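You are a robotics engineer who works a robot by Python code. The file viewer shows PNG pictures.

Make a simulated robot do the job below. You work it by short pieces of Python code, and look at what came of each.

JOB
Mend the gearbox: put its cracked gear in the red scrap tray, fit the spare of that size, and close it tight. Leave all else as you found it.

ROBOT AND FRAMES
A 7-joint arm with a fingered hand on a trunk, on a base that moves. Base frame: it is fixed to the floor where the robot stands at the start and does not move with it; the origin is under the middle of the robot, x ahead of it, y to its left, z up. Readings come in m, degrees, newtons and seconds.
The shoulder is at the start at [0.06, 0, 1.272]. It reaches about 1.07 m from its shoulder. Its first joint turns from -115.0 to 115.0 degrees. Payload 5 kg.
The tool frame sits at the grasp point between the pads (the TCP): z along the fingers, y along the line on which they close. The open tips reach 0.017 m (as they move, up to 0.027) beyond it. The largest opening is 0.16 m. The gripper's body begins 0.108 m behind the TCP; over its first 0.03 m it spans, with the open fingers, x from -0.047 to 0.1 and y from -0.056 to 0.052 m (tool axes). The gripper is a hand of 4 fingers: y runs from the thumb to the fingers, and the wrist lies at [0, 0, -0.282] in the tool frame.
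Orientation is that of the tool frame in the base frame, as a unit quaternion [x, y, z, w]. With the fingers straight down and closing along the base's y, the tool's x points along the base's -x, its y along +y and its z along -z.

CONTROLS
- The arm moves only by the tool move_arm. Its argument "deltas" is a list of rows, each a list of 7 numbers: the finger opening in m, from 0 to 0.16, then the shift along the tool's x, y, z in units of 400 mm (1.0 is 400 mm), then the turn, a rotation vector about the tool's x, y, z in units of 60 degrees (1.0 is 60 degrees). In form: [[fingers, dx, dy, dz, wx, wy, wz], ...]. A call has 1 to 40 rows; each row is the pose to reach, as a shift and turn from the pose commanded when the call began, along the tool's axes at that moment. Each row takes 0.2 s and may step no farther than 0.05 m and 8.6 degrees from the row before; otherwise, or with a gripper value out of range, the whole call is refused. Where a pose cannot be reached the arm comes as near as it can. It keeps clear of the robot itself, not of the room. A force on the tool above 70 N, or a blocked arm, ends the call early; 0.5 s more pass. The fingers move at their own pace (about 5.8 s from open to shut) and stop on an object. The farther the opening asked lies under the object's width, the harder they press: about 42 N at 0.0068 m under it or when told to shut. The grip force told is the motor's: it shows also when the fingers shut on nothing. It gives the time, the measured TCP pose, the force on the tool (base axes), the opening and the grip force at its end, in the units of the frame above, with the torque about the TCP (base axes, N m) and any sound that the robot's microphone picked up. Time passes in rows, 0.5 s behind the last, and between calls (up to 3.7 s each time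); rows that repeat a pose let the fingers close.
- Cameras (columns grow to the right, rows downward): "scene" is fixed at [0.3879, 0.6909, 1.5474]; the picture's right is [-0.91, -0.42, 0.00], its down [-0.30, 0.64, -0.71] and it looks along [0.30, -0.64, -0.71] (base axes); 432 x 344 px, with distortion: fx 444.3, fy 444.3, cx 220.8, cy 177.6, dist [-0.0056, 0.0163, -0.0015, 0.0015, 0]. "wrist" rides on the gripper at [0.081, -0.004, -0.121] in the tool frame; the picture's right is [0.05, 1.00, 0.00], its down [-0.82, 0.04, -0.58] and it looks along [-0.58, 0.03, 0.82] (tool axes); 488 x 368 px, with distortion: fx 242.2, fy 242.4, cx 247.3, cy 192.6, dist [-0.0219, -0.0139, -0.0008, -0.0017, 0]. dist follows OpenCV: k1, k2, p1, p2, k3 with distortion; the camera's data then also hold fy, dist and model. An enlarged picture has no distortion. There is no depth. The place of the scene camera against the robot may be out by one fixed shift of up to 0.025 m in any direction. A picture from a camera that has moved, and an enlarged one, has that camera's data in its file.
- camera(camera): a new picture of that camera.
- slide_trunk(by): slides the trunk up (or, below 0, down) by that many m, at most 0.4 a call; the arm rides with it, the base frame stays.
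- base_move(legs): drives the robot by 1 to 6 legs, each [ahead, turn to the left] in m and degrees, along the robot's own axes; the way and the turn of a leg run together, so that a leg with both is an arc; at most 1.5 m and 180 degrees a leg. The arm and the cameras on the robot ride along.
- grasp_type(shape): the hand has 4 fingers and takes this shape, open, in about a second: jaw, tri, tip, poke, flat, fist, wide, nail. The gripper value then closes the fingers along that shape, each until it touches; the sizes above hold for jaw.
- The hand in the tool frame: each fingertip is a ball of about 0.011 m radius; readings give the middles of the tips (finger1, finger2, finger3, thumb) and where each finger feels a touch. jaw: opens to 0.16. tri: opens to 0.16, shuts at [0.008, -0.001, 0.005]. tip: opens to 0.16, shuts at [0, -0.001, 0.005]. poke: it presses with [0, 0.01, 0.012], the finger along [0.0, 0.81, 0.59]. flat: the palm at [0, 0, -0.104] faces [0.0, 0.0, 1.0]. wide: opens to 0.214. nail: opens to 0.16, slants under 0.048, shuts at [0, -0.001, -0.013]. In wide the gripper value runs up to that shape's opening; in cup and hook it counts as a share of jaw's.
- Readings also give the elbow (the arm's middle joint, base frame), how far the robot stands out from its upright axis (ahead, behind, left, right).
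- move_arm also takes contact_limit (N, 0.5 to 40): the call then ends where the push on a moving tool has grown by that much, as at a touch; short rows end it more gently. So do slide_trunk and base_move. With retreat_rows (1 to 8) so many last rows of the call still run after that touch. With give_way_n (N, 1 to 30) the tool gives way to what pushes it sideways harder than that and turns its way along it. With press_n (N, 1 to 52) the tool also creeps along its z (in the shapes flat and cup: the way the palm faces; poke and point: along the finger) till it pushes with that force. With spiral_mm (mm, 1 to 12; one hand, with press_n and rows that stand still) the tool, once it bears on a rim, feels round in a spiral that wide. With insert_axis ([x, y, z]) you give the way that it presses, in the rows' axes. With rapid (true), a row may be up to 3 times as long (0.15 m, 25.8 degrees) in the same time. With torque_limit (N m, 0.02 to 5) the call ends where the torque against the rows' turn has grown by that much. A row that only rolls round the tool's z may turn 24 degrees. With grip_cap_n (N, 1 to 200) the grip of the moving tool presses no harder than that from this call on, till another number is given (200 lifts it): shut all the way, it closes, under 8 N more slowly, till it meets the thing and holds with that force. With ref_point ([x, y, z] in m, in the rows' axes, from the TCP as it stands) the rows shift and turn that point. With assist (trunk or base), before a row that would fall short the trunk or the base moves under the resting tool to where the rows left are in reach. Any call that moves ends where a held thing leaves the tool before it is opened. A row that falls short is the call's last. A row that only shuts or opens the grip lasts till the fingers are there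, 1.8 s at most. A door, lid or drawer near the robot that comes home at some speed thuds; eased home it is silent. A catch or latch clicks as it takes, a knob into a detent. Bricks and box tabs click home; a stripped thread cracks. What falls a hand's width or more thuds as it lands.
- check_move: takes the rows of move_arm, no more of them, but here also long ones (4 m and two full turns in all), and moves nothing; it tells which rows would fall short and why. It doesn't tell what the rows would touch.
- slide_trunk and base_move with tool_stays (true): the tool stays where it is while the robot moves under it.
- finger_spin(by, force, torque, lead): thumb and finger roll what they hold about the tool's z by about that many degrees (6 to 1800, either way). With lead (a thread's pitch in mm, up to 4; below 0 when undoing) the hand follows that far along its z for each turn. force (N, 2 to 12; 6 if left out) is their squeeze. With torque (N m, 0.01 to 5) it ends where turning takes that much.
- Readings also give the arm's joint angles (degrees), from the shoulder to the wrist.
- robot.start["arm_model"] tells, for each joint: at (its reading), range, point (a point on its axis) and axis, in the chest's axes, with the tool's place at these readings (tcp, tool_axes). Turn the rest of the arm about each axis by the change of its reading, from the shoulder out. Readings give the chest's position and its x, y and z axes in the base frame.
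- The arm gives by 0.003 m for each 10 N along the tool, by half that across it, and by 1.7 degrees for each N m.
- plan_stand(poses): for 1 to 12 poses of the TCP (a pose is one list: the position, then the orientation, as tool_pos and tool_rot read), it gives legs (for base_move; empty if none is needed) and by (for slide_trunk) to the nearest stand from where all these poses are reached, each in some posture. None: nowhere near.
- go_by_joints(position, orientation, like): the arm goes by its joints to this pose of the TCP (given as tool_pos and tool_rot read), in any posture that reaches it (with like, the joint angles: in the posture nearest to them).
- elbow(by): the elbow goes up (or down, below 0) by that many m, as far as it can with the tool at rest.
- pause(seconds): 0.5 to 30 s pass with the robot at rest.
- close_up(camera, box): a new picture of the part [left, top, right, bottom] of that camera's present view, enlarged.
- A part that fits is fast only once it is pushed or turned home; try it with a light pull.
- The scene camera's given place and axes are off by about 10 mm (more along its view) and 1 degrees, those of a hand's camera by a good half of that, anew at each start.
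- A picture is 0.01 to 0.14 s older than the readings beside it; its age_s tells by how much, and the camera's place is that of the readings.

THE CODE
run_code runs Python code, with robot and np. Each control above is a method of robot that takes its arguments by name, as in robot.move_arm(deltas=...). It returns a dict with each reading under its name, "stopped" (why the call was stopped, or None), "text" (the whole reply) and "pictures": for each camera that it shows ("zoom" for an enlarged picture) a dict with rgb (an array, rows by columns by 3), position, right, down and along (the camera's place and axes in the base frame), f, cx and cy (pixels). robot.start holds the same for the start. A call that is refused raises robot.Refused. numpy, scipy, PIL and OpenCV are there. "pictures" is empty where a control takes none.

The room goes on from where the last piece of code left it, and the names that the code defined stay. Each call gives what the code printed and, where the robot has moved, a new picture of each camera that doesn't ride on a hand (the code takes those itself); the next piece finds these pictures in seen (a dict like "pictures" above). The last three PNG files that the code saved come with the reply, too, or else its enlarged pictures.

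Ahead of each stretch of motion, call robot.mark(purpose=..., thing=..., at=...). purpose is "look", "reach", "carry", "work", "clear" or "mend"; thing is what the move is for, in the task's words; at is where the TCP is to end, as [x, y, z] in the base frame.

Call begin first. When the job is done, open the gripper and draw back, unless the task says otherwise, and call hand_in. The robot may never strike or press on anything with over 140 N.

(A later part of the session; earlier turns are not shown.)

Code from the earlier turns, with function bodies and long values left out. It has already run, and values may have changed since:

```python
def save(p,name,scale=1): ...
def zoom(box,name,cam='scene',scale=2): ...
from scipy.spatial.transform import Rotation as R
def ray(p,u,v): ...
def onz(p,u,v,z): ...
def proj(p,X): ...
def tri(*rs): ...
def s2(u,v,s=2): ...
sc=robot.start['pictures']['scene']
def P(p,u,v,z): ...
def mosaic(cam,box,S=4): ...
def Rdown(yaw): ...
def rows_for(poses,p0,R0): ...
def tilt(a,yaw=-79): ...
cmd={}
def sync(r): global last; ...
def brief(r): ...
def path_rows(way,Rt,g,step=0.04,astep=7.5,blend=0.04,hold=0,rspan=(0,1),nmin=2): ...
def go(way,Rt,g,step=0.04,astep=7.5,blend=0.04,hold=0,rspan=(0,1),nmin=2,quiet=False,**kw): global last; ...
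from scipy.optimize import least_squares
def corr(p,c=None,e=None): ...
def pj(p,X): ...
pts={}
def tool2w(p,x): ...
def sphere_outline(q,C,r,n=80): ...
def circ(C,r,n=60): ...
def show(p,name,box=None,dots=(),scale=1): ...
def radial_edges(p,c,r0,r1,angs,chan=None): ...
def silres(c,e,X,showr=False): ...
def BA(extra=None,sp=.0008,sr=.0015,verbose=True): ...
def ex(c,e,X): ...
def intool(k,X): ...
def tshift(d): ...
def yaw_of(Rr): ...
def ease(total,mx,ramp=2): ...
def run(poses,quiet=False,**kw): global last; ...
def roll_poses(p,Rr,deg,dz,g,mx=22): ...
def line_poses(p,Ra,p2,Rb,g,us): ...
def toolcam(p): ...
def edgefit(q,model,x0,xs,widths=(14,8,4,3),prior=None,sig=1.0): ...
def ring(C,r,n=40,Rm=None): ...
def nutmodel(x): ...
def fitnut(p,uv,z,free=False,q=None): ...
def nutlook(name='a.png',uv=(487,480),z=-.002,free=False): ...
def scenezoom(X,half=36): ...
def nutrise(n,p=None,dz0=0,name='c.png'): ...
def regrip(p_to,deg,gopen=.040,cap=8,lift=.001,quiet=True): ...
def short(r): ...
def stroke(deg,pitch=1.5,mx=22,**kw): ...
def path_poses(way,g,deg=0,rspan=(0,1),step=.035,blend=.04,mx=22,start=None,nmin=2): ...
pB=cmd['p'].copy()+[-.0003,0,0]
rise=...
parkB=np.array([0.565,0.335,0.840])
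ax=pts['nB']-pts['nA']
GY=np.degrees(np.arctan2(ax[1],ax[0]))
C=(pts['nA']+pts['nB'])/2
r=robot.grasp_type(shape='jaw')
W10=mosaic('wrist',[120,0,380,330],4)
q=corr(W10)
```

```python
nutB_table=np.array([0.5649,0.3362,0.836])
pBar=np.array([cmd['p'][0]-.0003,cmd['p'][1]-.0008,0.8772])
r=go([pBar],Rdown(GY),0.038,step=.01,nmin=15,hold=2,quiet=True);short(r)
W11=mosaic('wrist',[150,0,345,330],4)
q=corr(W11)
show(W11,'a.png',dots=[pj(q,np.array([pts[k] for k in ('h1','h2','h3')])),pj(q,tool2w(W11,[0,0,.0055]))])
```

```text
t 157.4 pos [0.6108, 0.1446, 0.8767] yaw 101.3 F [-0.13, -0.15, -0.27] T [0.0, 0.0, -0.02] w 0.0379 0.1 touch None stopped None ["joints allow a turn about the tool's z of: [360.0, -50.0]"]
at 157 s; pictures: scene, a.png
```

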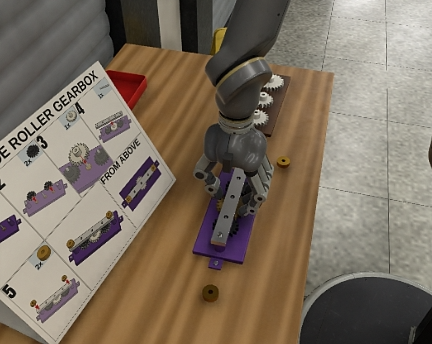

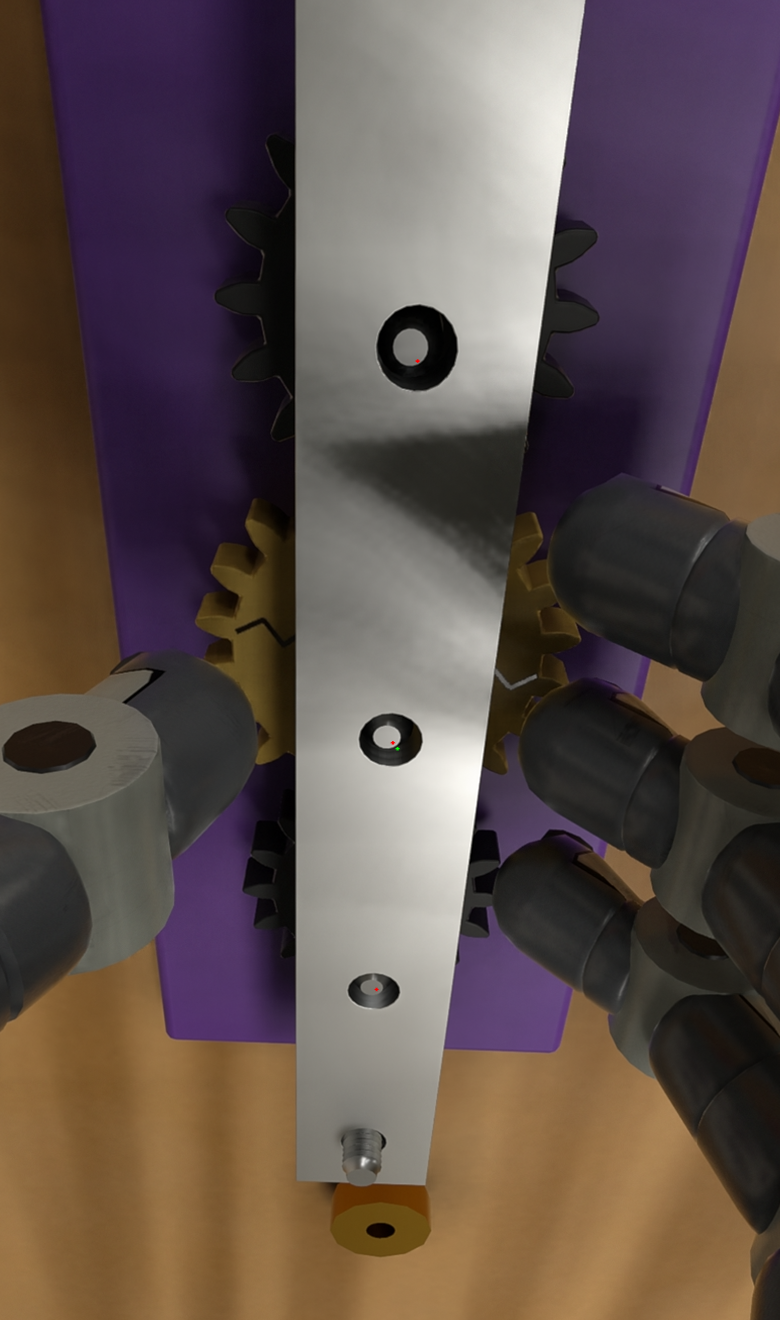

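```python
BD=dict(s=.05417,r=.0048,w=.014,l=.1145)
def barpts(d,lo=-.075):
    P_=[];T=[]
    for k in (-1,0,1):
        a,b=ring([k*d['s'],0,0],d['r'],28);P_.append(a);T.append(b)
    xs=np.r_[np.linspace(lo,-.045,14),np.linspace(.055,.11,14)]
    for sg in (-1,1):
        P_.append(np.stack([xs,0*xs+sg*d['w'],0*xs],1));T.append(np.tile([1.,0,0],(len(xs),1)))
    ys=np.r_[np.linspace(-.012,-.006,5),np.linspace(.006,.012,5)]
    P_.append(np.stack([0*ys+d['l'],ys,0*ys],1));T.append(np.tile([0,1.,0],(len(ys),1)))
    return np.vstack(P_),np.vstack(T)
def barR(x): return R.from_euler('ZYX',x[3:6])
def barmodel(x,d=None):
    P_,T=barpts(BD if d is None else d);Rm=barR(x);return x[:3]+Rm.apply(P_),Rm.apply(T)
def fitbar(p,u1,u2,u3,z,q=None):
    q=toolcam(p) if q is None else q
    def f(x): return np.r_[(pj(q,x[:3]+barR(np.r_[x[3:5],0][[0,0,0,0,1,2]]).apply([[-BD['s'],0,0],[0,0,0],[BD['s'],0,0]]))-np.array([u1,u2,u3])).ravel(),x[4]/.02]
    s=least_squares(f,np.r_[onz(q,*u2,z),np.radians(GY),0],x_scale=[.001]*3+[.02]*2).x
    x,c=edgefit(q,barmodel,np.r_[s,0],[.001]*3+[.02]*3,widths=(6,4,3),prior=lambda x:[x[5]/.05])
    return x,c
for p,us,z in ((W10,((527.5,281),(508,613),(494,845)),-.046),(W11,((417,347.5),(390.5,739),(374,991)),-.005)):
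    x,c=fitbar(p,*us,z);print(x[:3]*1000,x[:3]+p['tp'],np.degrees(x[3:]),c)
    xx,c=edgefit(toolcam(p),lambda y:barmodel(y,dict(s=BD['s'],r=y[6],w=y[7],l=y[8])),np.r_[x,.0048,.014,.1145],[.001]*3+[.02]*3+[.001]*3,widths=(6,4,3),prior=lambda x:[x[5]/.005])
    print(xx[:3]*1000,np.degrees(xx[3:6]),xx[6:]*1000,c)
show(W11,'a.png',dots=[pj(toolcam(W11),barmodel(x)[0])])
```

```text
[  0.6322  -2.1352 -45.3673] [0.6126 0.1431 0.8723] [101.454    0.0152   0.1293] 0.4291969626019353
[  0.6807  -2.4421 -44.9848] [101.4592   0.2549  -0.014 ] [  4.5715  13.9703 115.0061] 0.026830607934874753
[ 1.7553 -2.3871 -3.3782] [0.6126 0.1422 0.8733] [101.4363  -0.1416   0.0586] 0.46090589973969986
[ 1.7937 -2.6739 -3.1094] [101.4499   0.0817   0.0098] [  4.5999  13.9591 115.1736] 0.24072510203595532
at 157 s; pictures: a.png
```

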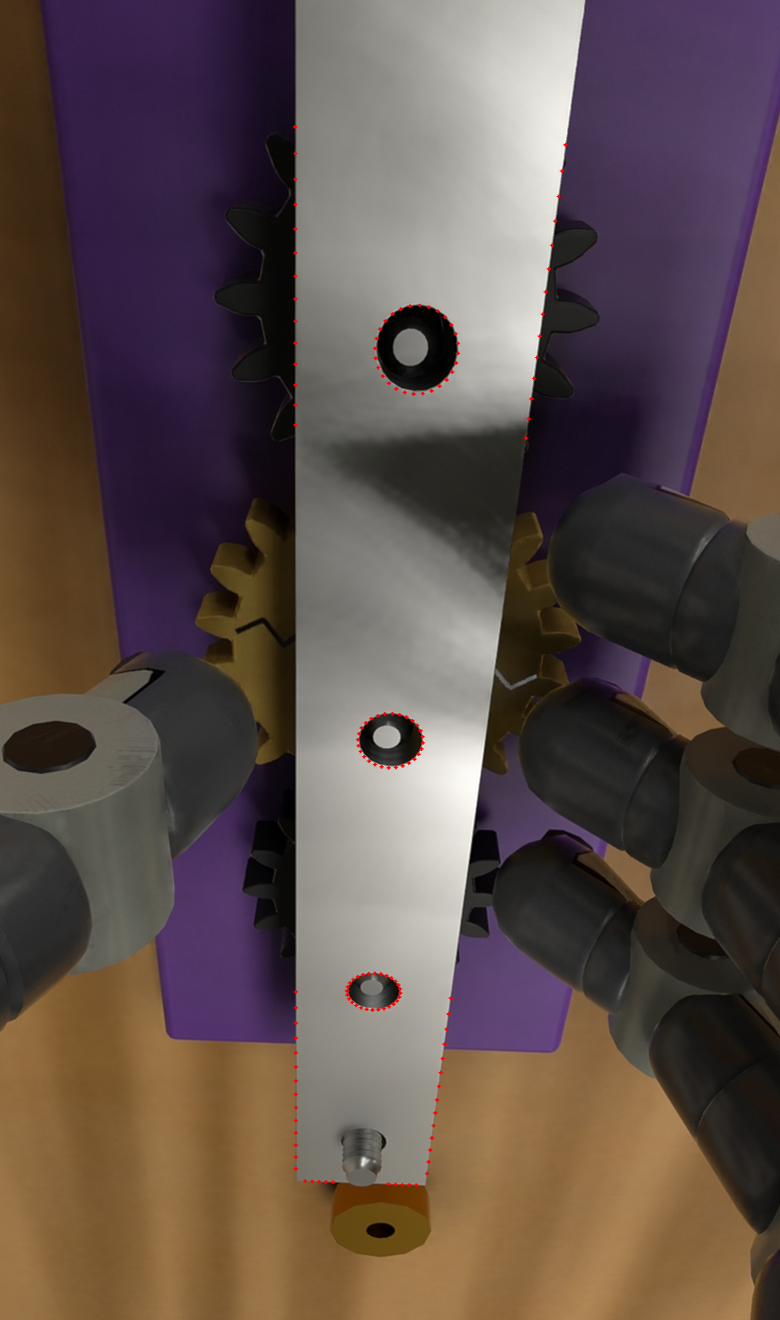

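```python
BD=dict(s=.0543,r=.0046,w=.014,l=.1153)
pBar=cmd['p']+[.0014,-.002,.001]
r=run([(0.034,pBar,cmd['R']),(0.0,pBar,cmd['R']),(0.0,pBar,cmd['R']),(0.0,pBar,cmd['R'])],grip_cap_n=15,quiet=True);short(r)
def barlook(name='a.png',us=((420,370),(397,748),(380,995)),z=-.005):
    p=mosaic('wrist',[150,0,345,330],4)
    # the holes: first guess from the given pixels
    x,c=fitbar(p,*us,z)
    x,c=edgefit(toolcam(p),barmodel,x,[.001]*3+[.02]*3,widths=(12,8,4,3),prior=lambda x:[x[5]/.05])
    print('bar rel',x[:3]*1000,'abs',x[:3]+p['tp'],'ypr',np.degrees(x[3:]),c)
    show(p,name,dots=[pj(toolcam(p),barmodel(x)[0])]);return p,x
W12,x12=barlook('a.png')
robot.mark(purpose='carry',thing='bridge bar, to the table',at=[0.502,0.121,0.84])
r=go([cmd['p']+[0,0,.028]],None,0.0,step=.005,contact_limit=10,hold=2,quiet=True);short(r)
W13,x13=barlook('b.png')
```

```text
t 159.2 pos [0.6107, 0.1407, 0.8768] yaw 101.4 F [-0.46, -0.13, -0.1] T [0.0, -0.02, 0.01] w 0.0245 14.5 touch [[0.0301, 0.0126, 0.0064], [0.0, 0.0129, 0.0058], [-0.0298, 0.0131, 0.0055], [0.0003, -0.014, 0.007]] stopped None ["joints allow a turn about the tool's z of: [360.0, -40.0]"]
bar rel [ 3.1324  3.4296 -4.7652] abs [0.6138 0.1441 0.872 ] ypr [101.6025   0.1577   1.16  ] 0.23803951905173387
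t 160.6 pos [0.6127, 0.1413, 0.8979] yaw 101.4 F [-0.4, -0.1, -0.6] T [0.01, -0.02, 0.01] w 0.0089 0.1 touch None stopped stopped in row 6: the held thing left the tool; the commanded pose is now the measured one ["joints allow a turn about the tool's z of: [360.0, -40.0]"]
bar rel [ 1.1363  2.9566 -4.9333] abs [0.6138 0.1443 0.893 ] ypr [101.5281   1.0798  18.8726] 0.13978648952404518
at 161 s; pictures: scene, a.png, b.png
```

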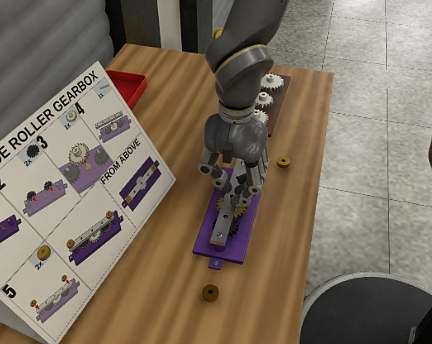

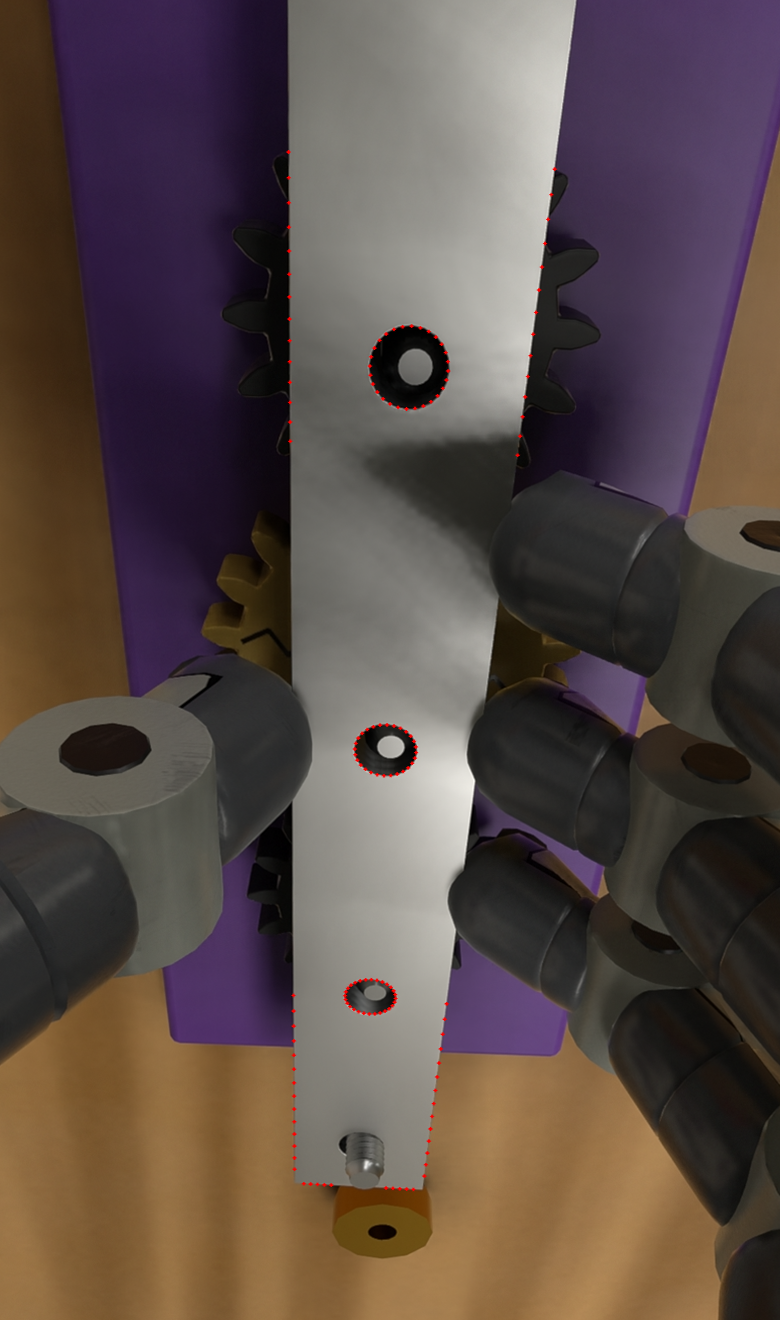

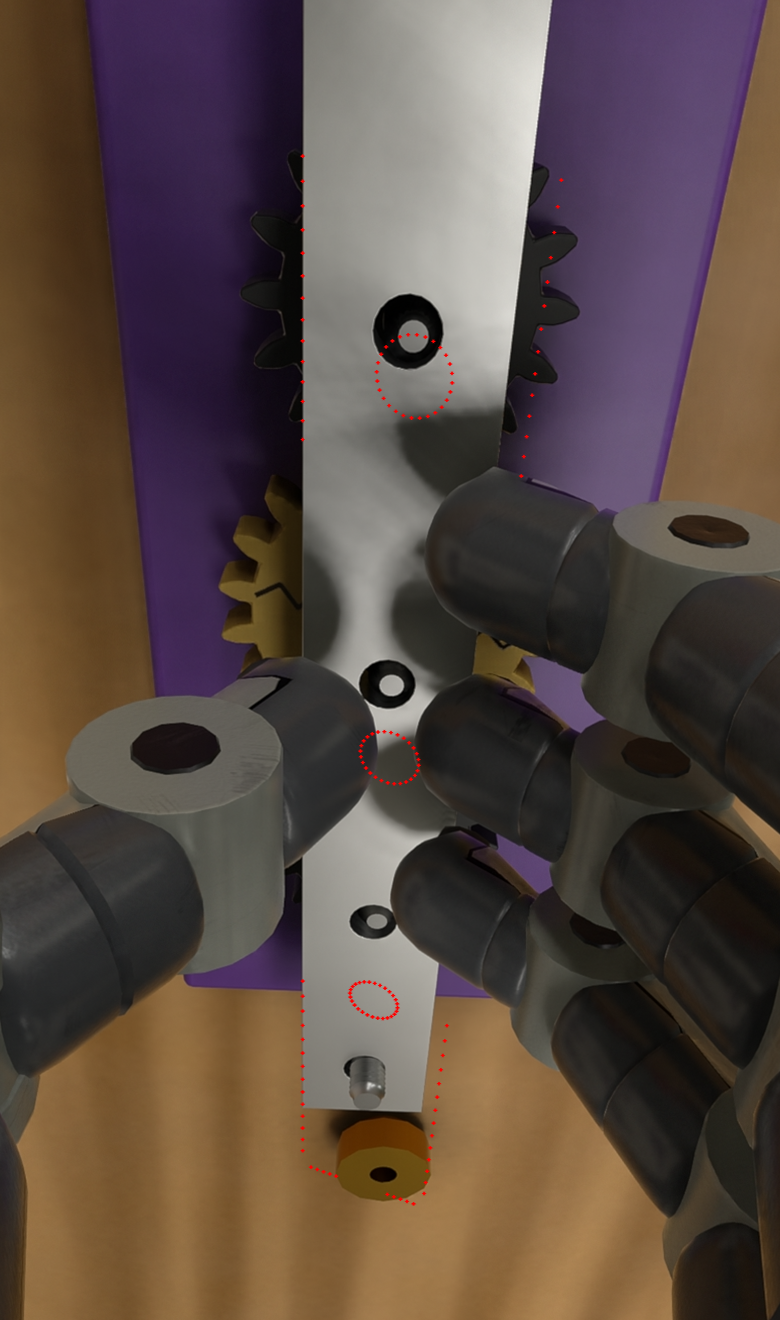

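```python
x,c=fitbar(W13,(408,331),(387.5,684),(373,921.5),-.026);print(x[:3]*1000,x[:3]+W13['tp'],np.degrees(x[3:]),c)
pBar=cmd['p']+x[:3]+[-.0017,-.0003,-.0002];print(pBar)
robot.mark(purpose='mend',thing='bridge bar: grip deeper',at=pBar.tolist())
Rg=Rdown(101.5)
ps=[(0.040,cmd['p'],cmd['R'])]+line_poses(cmd['p'],cmd['R'],pBar,Rg,.040,[.1,.3,.55,.8,.95,1,1])
r=run(ps,quiet=True);short(r)
W14,x14=barlook('a.png',us=((420,375),(392,765),(376,1012)),z=0)
```

```text
[  1.7403   2.361  -25.3145] [0.6144 0.1437 0.8726] [101.5549   0.1584   0.0879] 0.22851600930335667
[0.6127 0.1434 0.8724]
t 163.3 pos [0.6127, 0.1453, 0.8727] yaw 101.2 F [0.4, -0.1, -0.2] T [0.0, -0.04, -0.01] w 0.0395 0.0 touch None stopped None ["joints allow a turn about the tool's z of: [360.0, -50.0]"]
bar rel [ 0.8471 -1.6871  0.93  ] abs [0.6135 0.1436 0.8736] ypr [101.6091   0.2091   0.0946] 0.23757126384862817
at 163 s; pictures: scene, a.png
```

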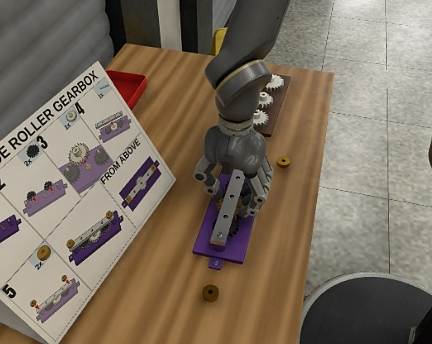

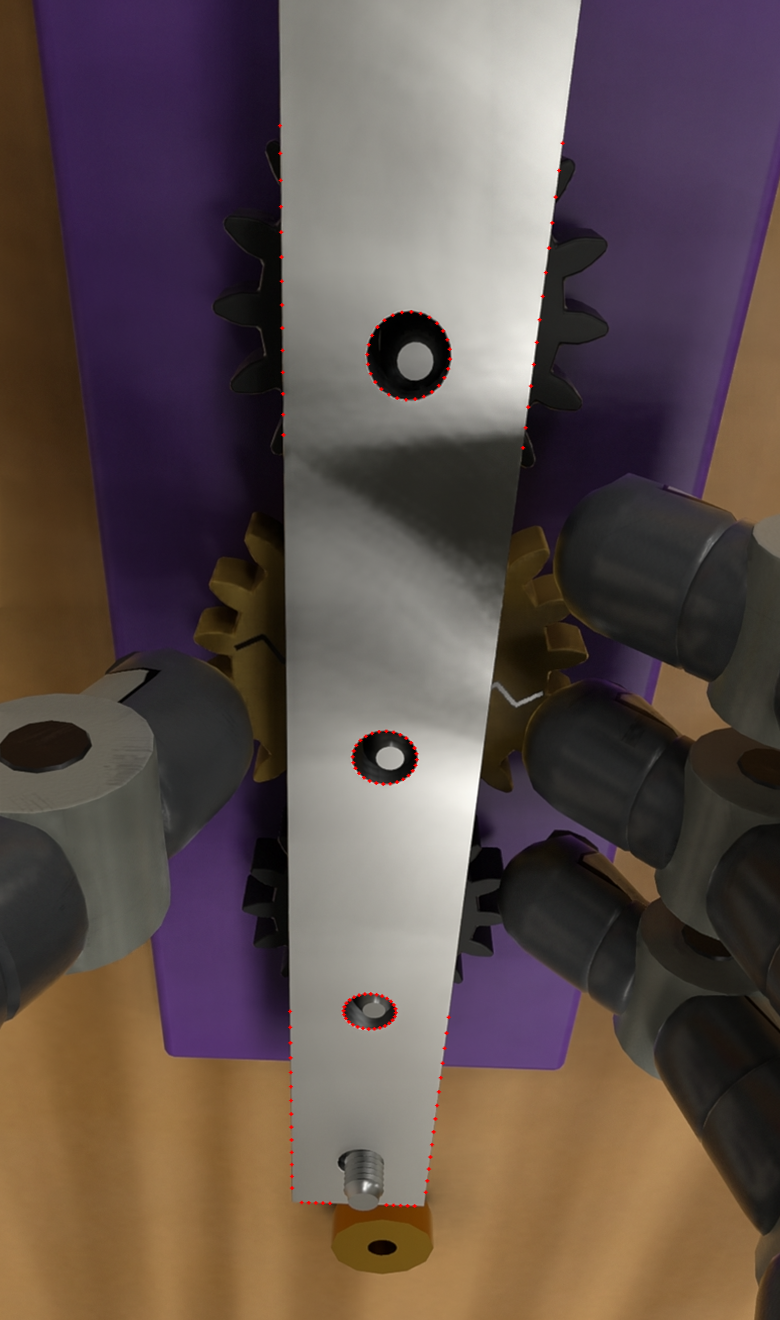

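```python
pBar=cmd['p']+[-.0005,-.0004,.0006]
r=run([(0.034,pBar,cmd['R']),(0.0,pBar,cmd['R']),(0.0,pBar,cmd['R']),(0.0,pBar,cmd['R'])],grip_cap_n=22,quiet=True);short(r)
W15,x15=barlook('a.png',us=((413,360),(388,757),(372,1010)),z=0)
if abs(np.degrees(x15[5]))<4:
    robot.mark(purpose='carry',thing='bridge bar, off the pins',at=(pBar+[0,0,.028]).tolist())
    r=go([cmd['p']+[0,0,.028]],None,0.0,step=.004,contact_limit=12,hold=2,quiet=True);short(r)
    W16,x16=barlook('b.png',us=((413,360),(388,757),(372,1010)),z=0)
```

```text
t 165.2 pos [0.6128, 0.1455, 0.8725] yaw 101.2 F [0.06, 0.0, -0.12] T [-0.01, 0.02, 0.0] w 0.025 21.9 touch [[0.0304, 0.0152, 0.006], [-0.0002, 0.0146, 0.0061], [-0.0299, 0.0138, 0.0055], [0.0009, -0.0137, 0.0025]] stopped None ["joints allow a turn about the tool's z of: [360.0, -50.0]"]
bar rel [ 0.2115 -1.9879  1.4571] abs [0.613  0.1435 0.874 ] ypr [101.5203   0.2073  -1.4075] 0.23821828140237217
t 167.8 pos [0.6126, 0.144, 0.8994] yaw 101.2 F [-0.25, -0.02, -1.72] T [0.02, -0.04, 0.01] w 0.0249 22.2 touch [[0.0302, 0.0139, 0.0055], [-0.0001, 0.0144, 0.0056], [-0.0305, 0.014, 0.0062], [-0.0005, -0.014, 0.0038]] stopped None ["joints allow a turn about the tool's z of: [360.0, -40.0]"]
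bar rel [ 0.6931 -2.483   2.4103] abs [0.6133 0.1415 0.9018] ypr [101.53     0.4199  -1.972 ] 0.2645468669339326
at 168 s; pictures: scene, a.png, b.png
```

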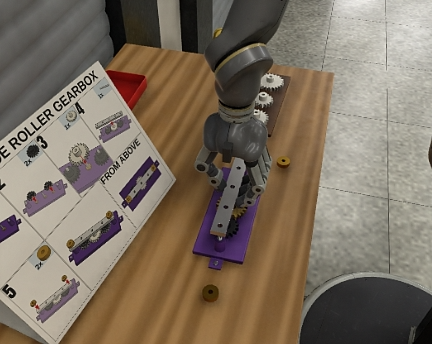

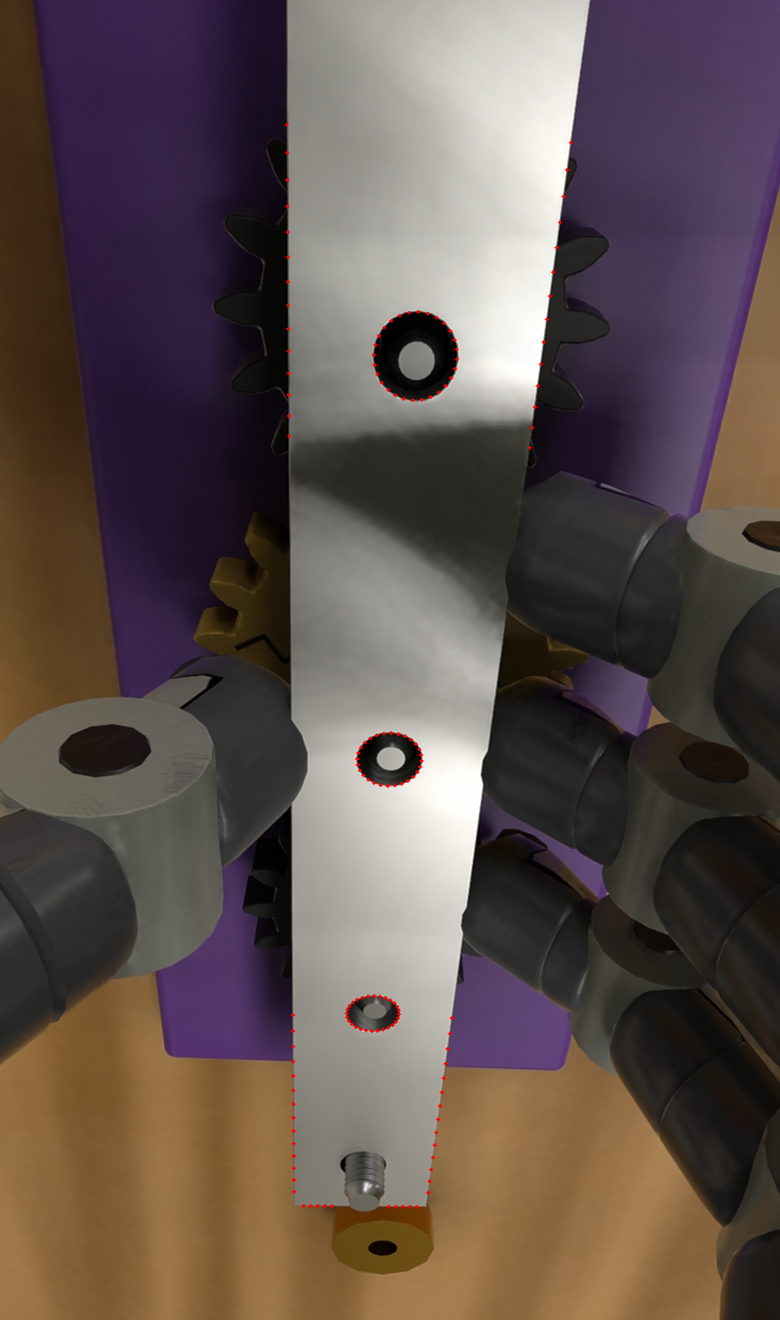

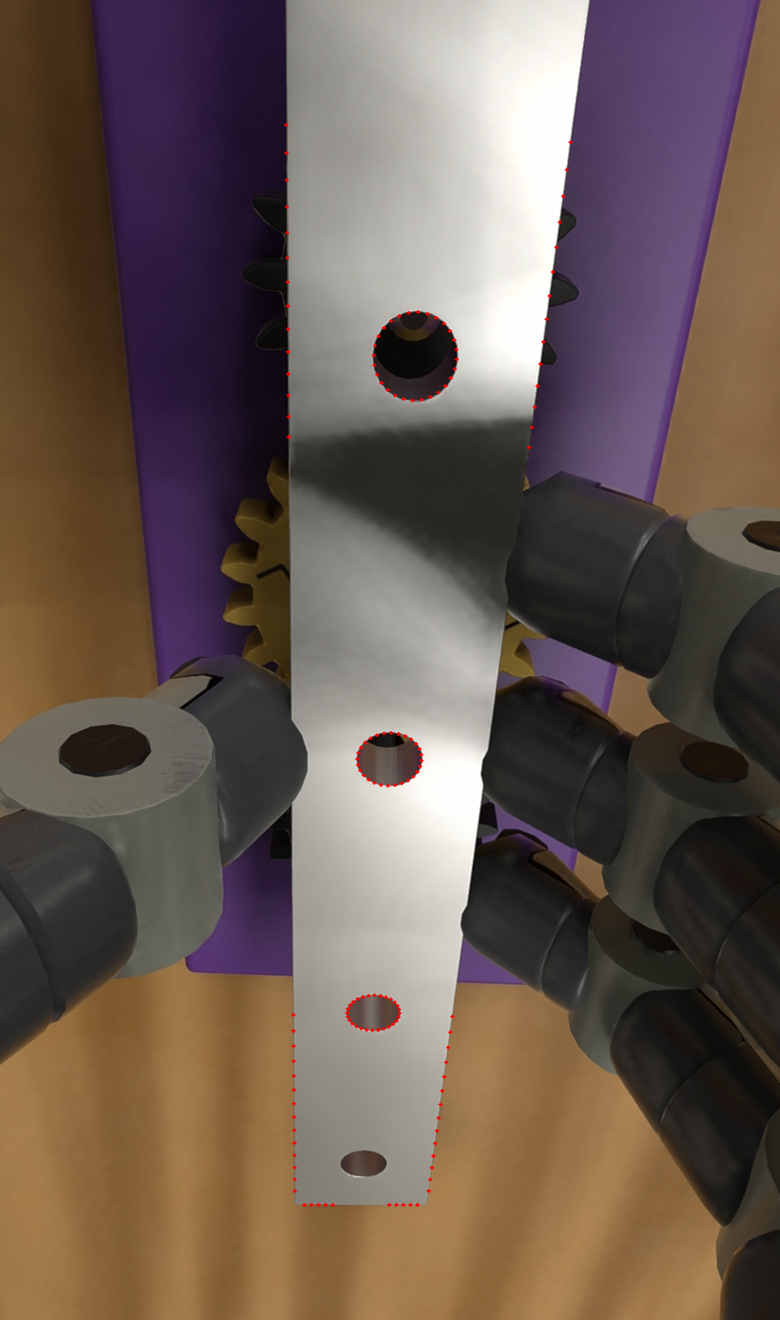

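```python
pBar_cmd=pBar.copy()
uh=np.array([np.cos(np.radians(GY)),np.sin(np.radians(GY)),0]);vh=np.cross([0,0,1],uh)
C=np.array([0.6124,0.1434,0])
parkBar=C+uh*.1868+vh*.086+[0,0,.841]
dB=R.from_euler('z',28,degrees=True).apply(uh);nB_=np.cross([0,0,1],dB)
parkBar+=dB*.002
Rbar=R.from_rotvec(nB_*2,degrees=True)*Rdown(GY+28)
print(parkBar,robot.check_move(deltas=rows_for([(0,parkBar,Rbar)],cmd['p'],cmd['R']))['text'])
robot.mark(purpose='carry',thing='bridge bar, to the table',at=parkBar.tolist())
r=go([[parkBar[0],parkBar[1],.903],parkBar+[0,0,.008]],Rbar,0.0,step=.025,blend=.03,rspan=(0,.8),hold=1,quiet=True);short(r)
save(scenezoom(parkBar-dB*.03,66),'a.png',2)
save(mosaic('wrist',[60,0,430,330],2),'b.png')
```

```text
[0.4893 0.3106 0.841 ] every row is in reach
fingertips at the last pose, as now bent (base frame): [[0.491, 0.273, 0.835], [0.472, 0.296, 0.834], [0.453, 0.319, 0.833], [0.508, 0.326, 0.837]]
t 170.9 pos [0.4898, 0.3098, 0.8484] yaw 129.5 F [0.7, -0.2, -1.2] T [-0.01, -0.01, -0.02] w 0.0243 22.0 touch [[0.0297, 0.0125, 0.0068], [0.0005, 0.0124, 0.0057], [-0.0297, 0.0123, 0.0061], [0.0004, -0.0153, 0.0036]] stopped None ["joints allow a turn about the tool's z of: [360.0, -50.0]"]
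at 171 s; pictures: scene, a.png, b.png
```

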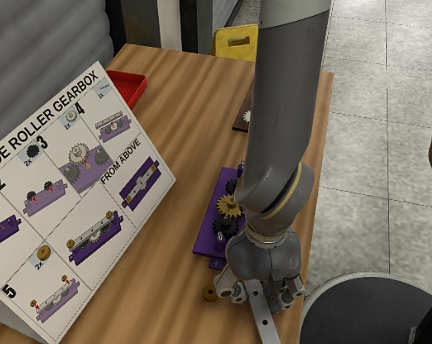

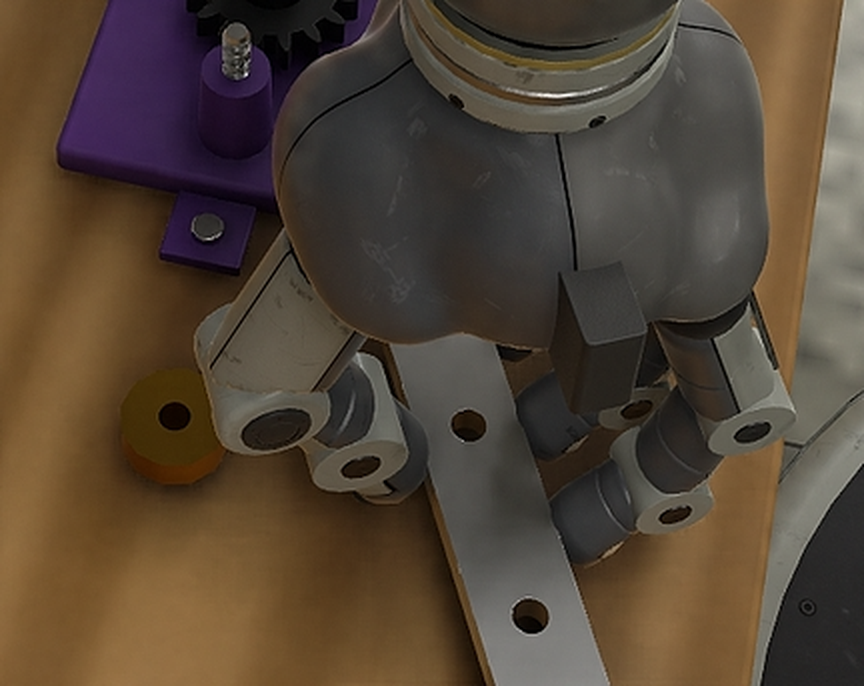

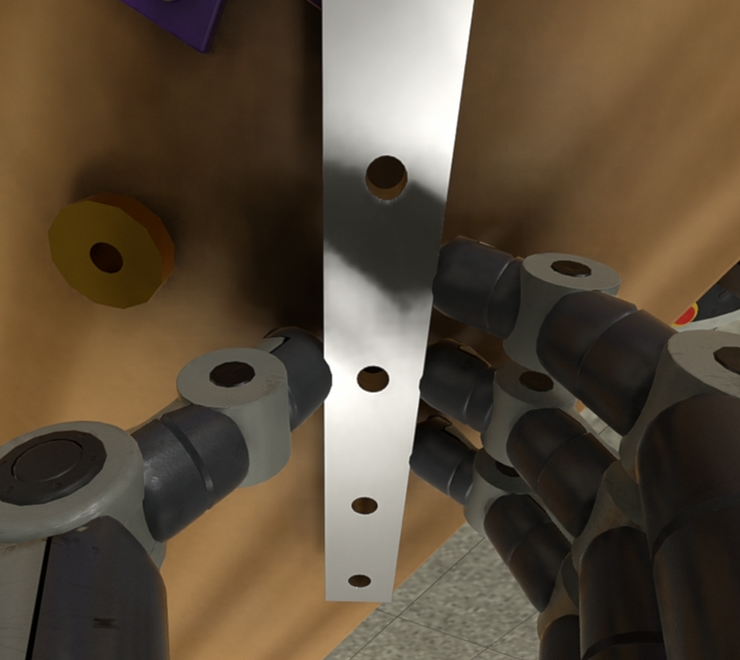

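```python
r=go([parkBar-[0,0,.005]],None,0.0,step=.002,contact_limit=3,quiet=True);short(r)
cmd['p']=np.array([parkBar[0],parkBar[1],r['tool_pos'][2]]);cmd['R']=Rbar
robot.mark(purpose='clear',thing='bridge bar',at=cmd['p'].tolist())
r=run([(0.040,cmd['p'],cmd['R'])],quiet=True);short(r)
parkBar_cmd=cmd['p'].copy()
W17,x17=barlook('b.png',us=((413,358),(388,748),(372,990)),z=-.002)
```

```text
t 172.9 pos [0.4893, 0.3111, 0.84] yaw 129.5 F [-0.3, -1.2, -1.1] T [-0.06, -0.02, -0.03] w 0.0244 22.1 touch [[0.0293, 0.0135, 0.0062], [-0.0003, 0.0133, 0.0063], [-0.03, 0.0125, 0.0057], [0.0, -0.0152, 0.0047]] stopped stopped in row 7: the force on the tool changed by as much as was asked; the commanded pose now lies on the row's line, as far along as the tool got ["joints allow a turn about the tool's z of: [360.0, -50.0]"]
t 174.0 pos [0.4892, 0.3105, 0.8398] yaw 129.5 F [0.04, -0.14, 0.1] T [-0.01, 0.05, -0.01] w 0.0388 0.0 touch None stopped None ["joints allow a turn about the tool's z of: [360.0, -50.0]"]
bar rel [ 1.877  -0.1056 -1.6483] abs [0.4911 0.3104 0.8382] ypr [128.803    3.6989  -0.0927] 0.24373401901912747
at 174 s; pictures: scene, b.png
```

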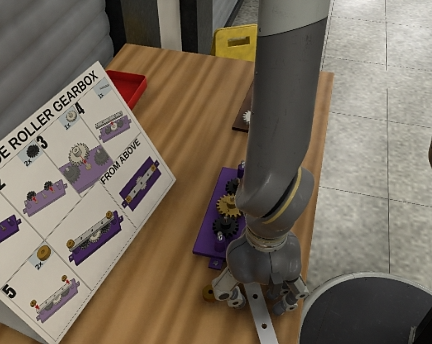

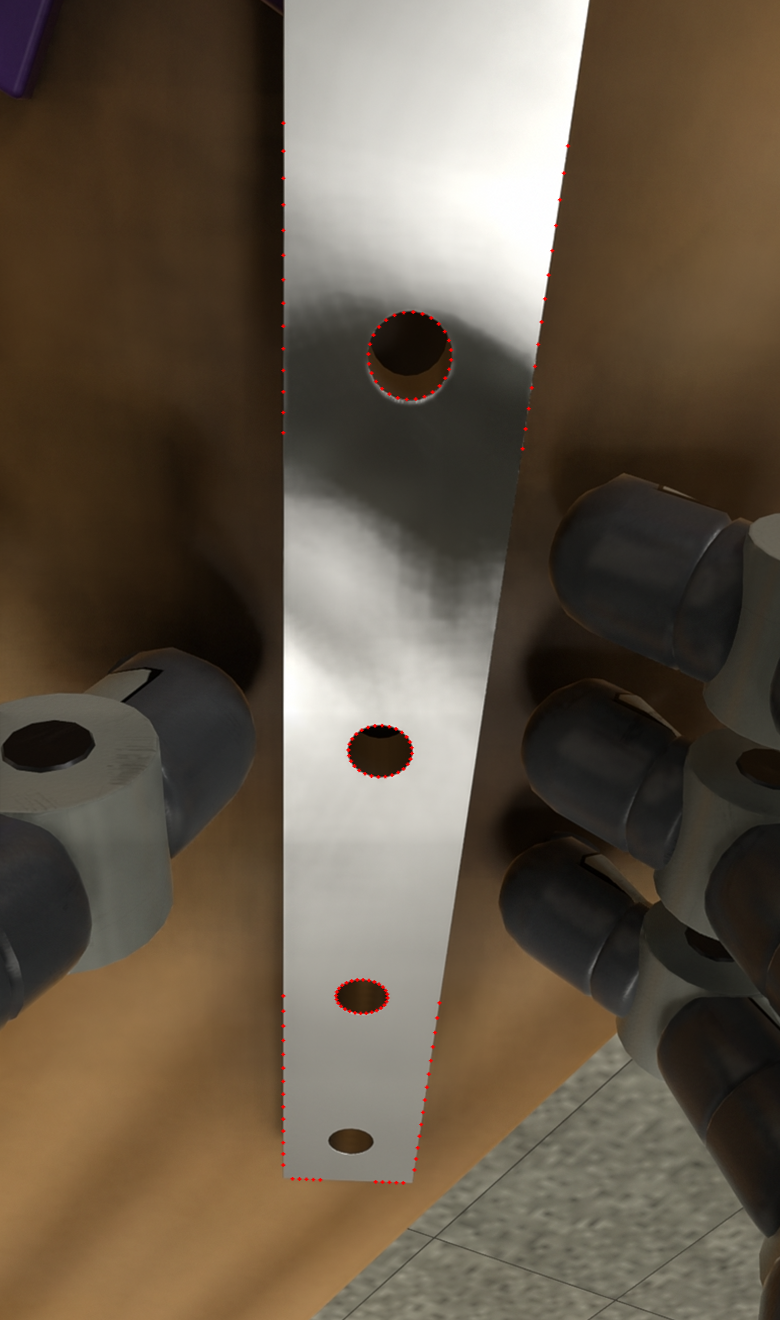

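```python
robot.mark(purpose='reach',thing='cracked gear',at=[C[0],C[1],0.863])
r=go([cmd['p']+[0,0,.075],[C[0],C[1],.915]],Rdown(GY),0.05,step=.035,blend=.04,rspan=(.2,1),quiet=True);short(r)
r=robot.grasp_type(shape='tip');last=r;short(r)
W18=mosaic('wrist',[160,0,340,280],5)
S18=mosaic('scene',[190,150,280,275],6)
show(W18,'a.png');show(S18,'b.png',scale=2)
```

```text
t 176.4 pos [0.6128, 0.1424, 0.9137] yaw 101.4 F [-0.6, 0.5, 0.4] T [0.02, -0.04, -0.02] w 0.0488 0.1 touch None stopped None ["joints allow a turn about the tool's z of: [360.0, -40.0]"]
t 177.3 pos [0.6128, 0.1427, 0.9139] yaw 101.4 F [0.4, 0.0, 0.3] T [0.02, 0.0, -0.01] w 0.1597 0.0 touch None stopped None []
at 177 s; pictures: scene, a.png, b.png
```

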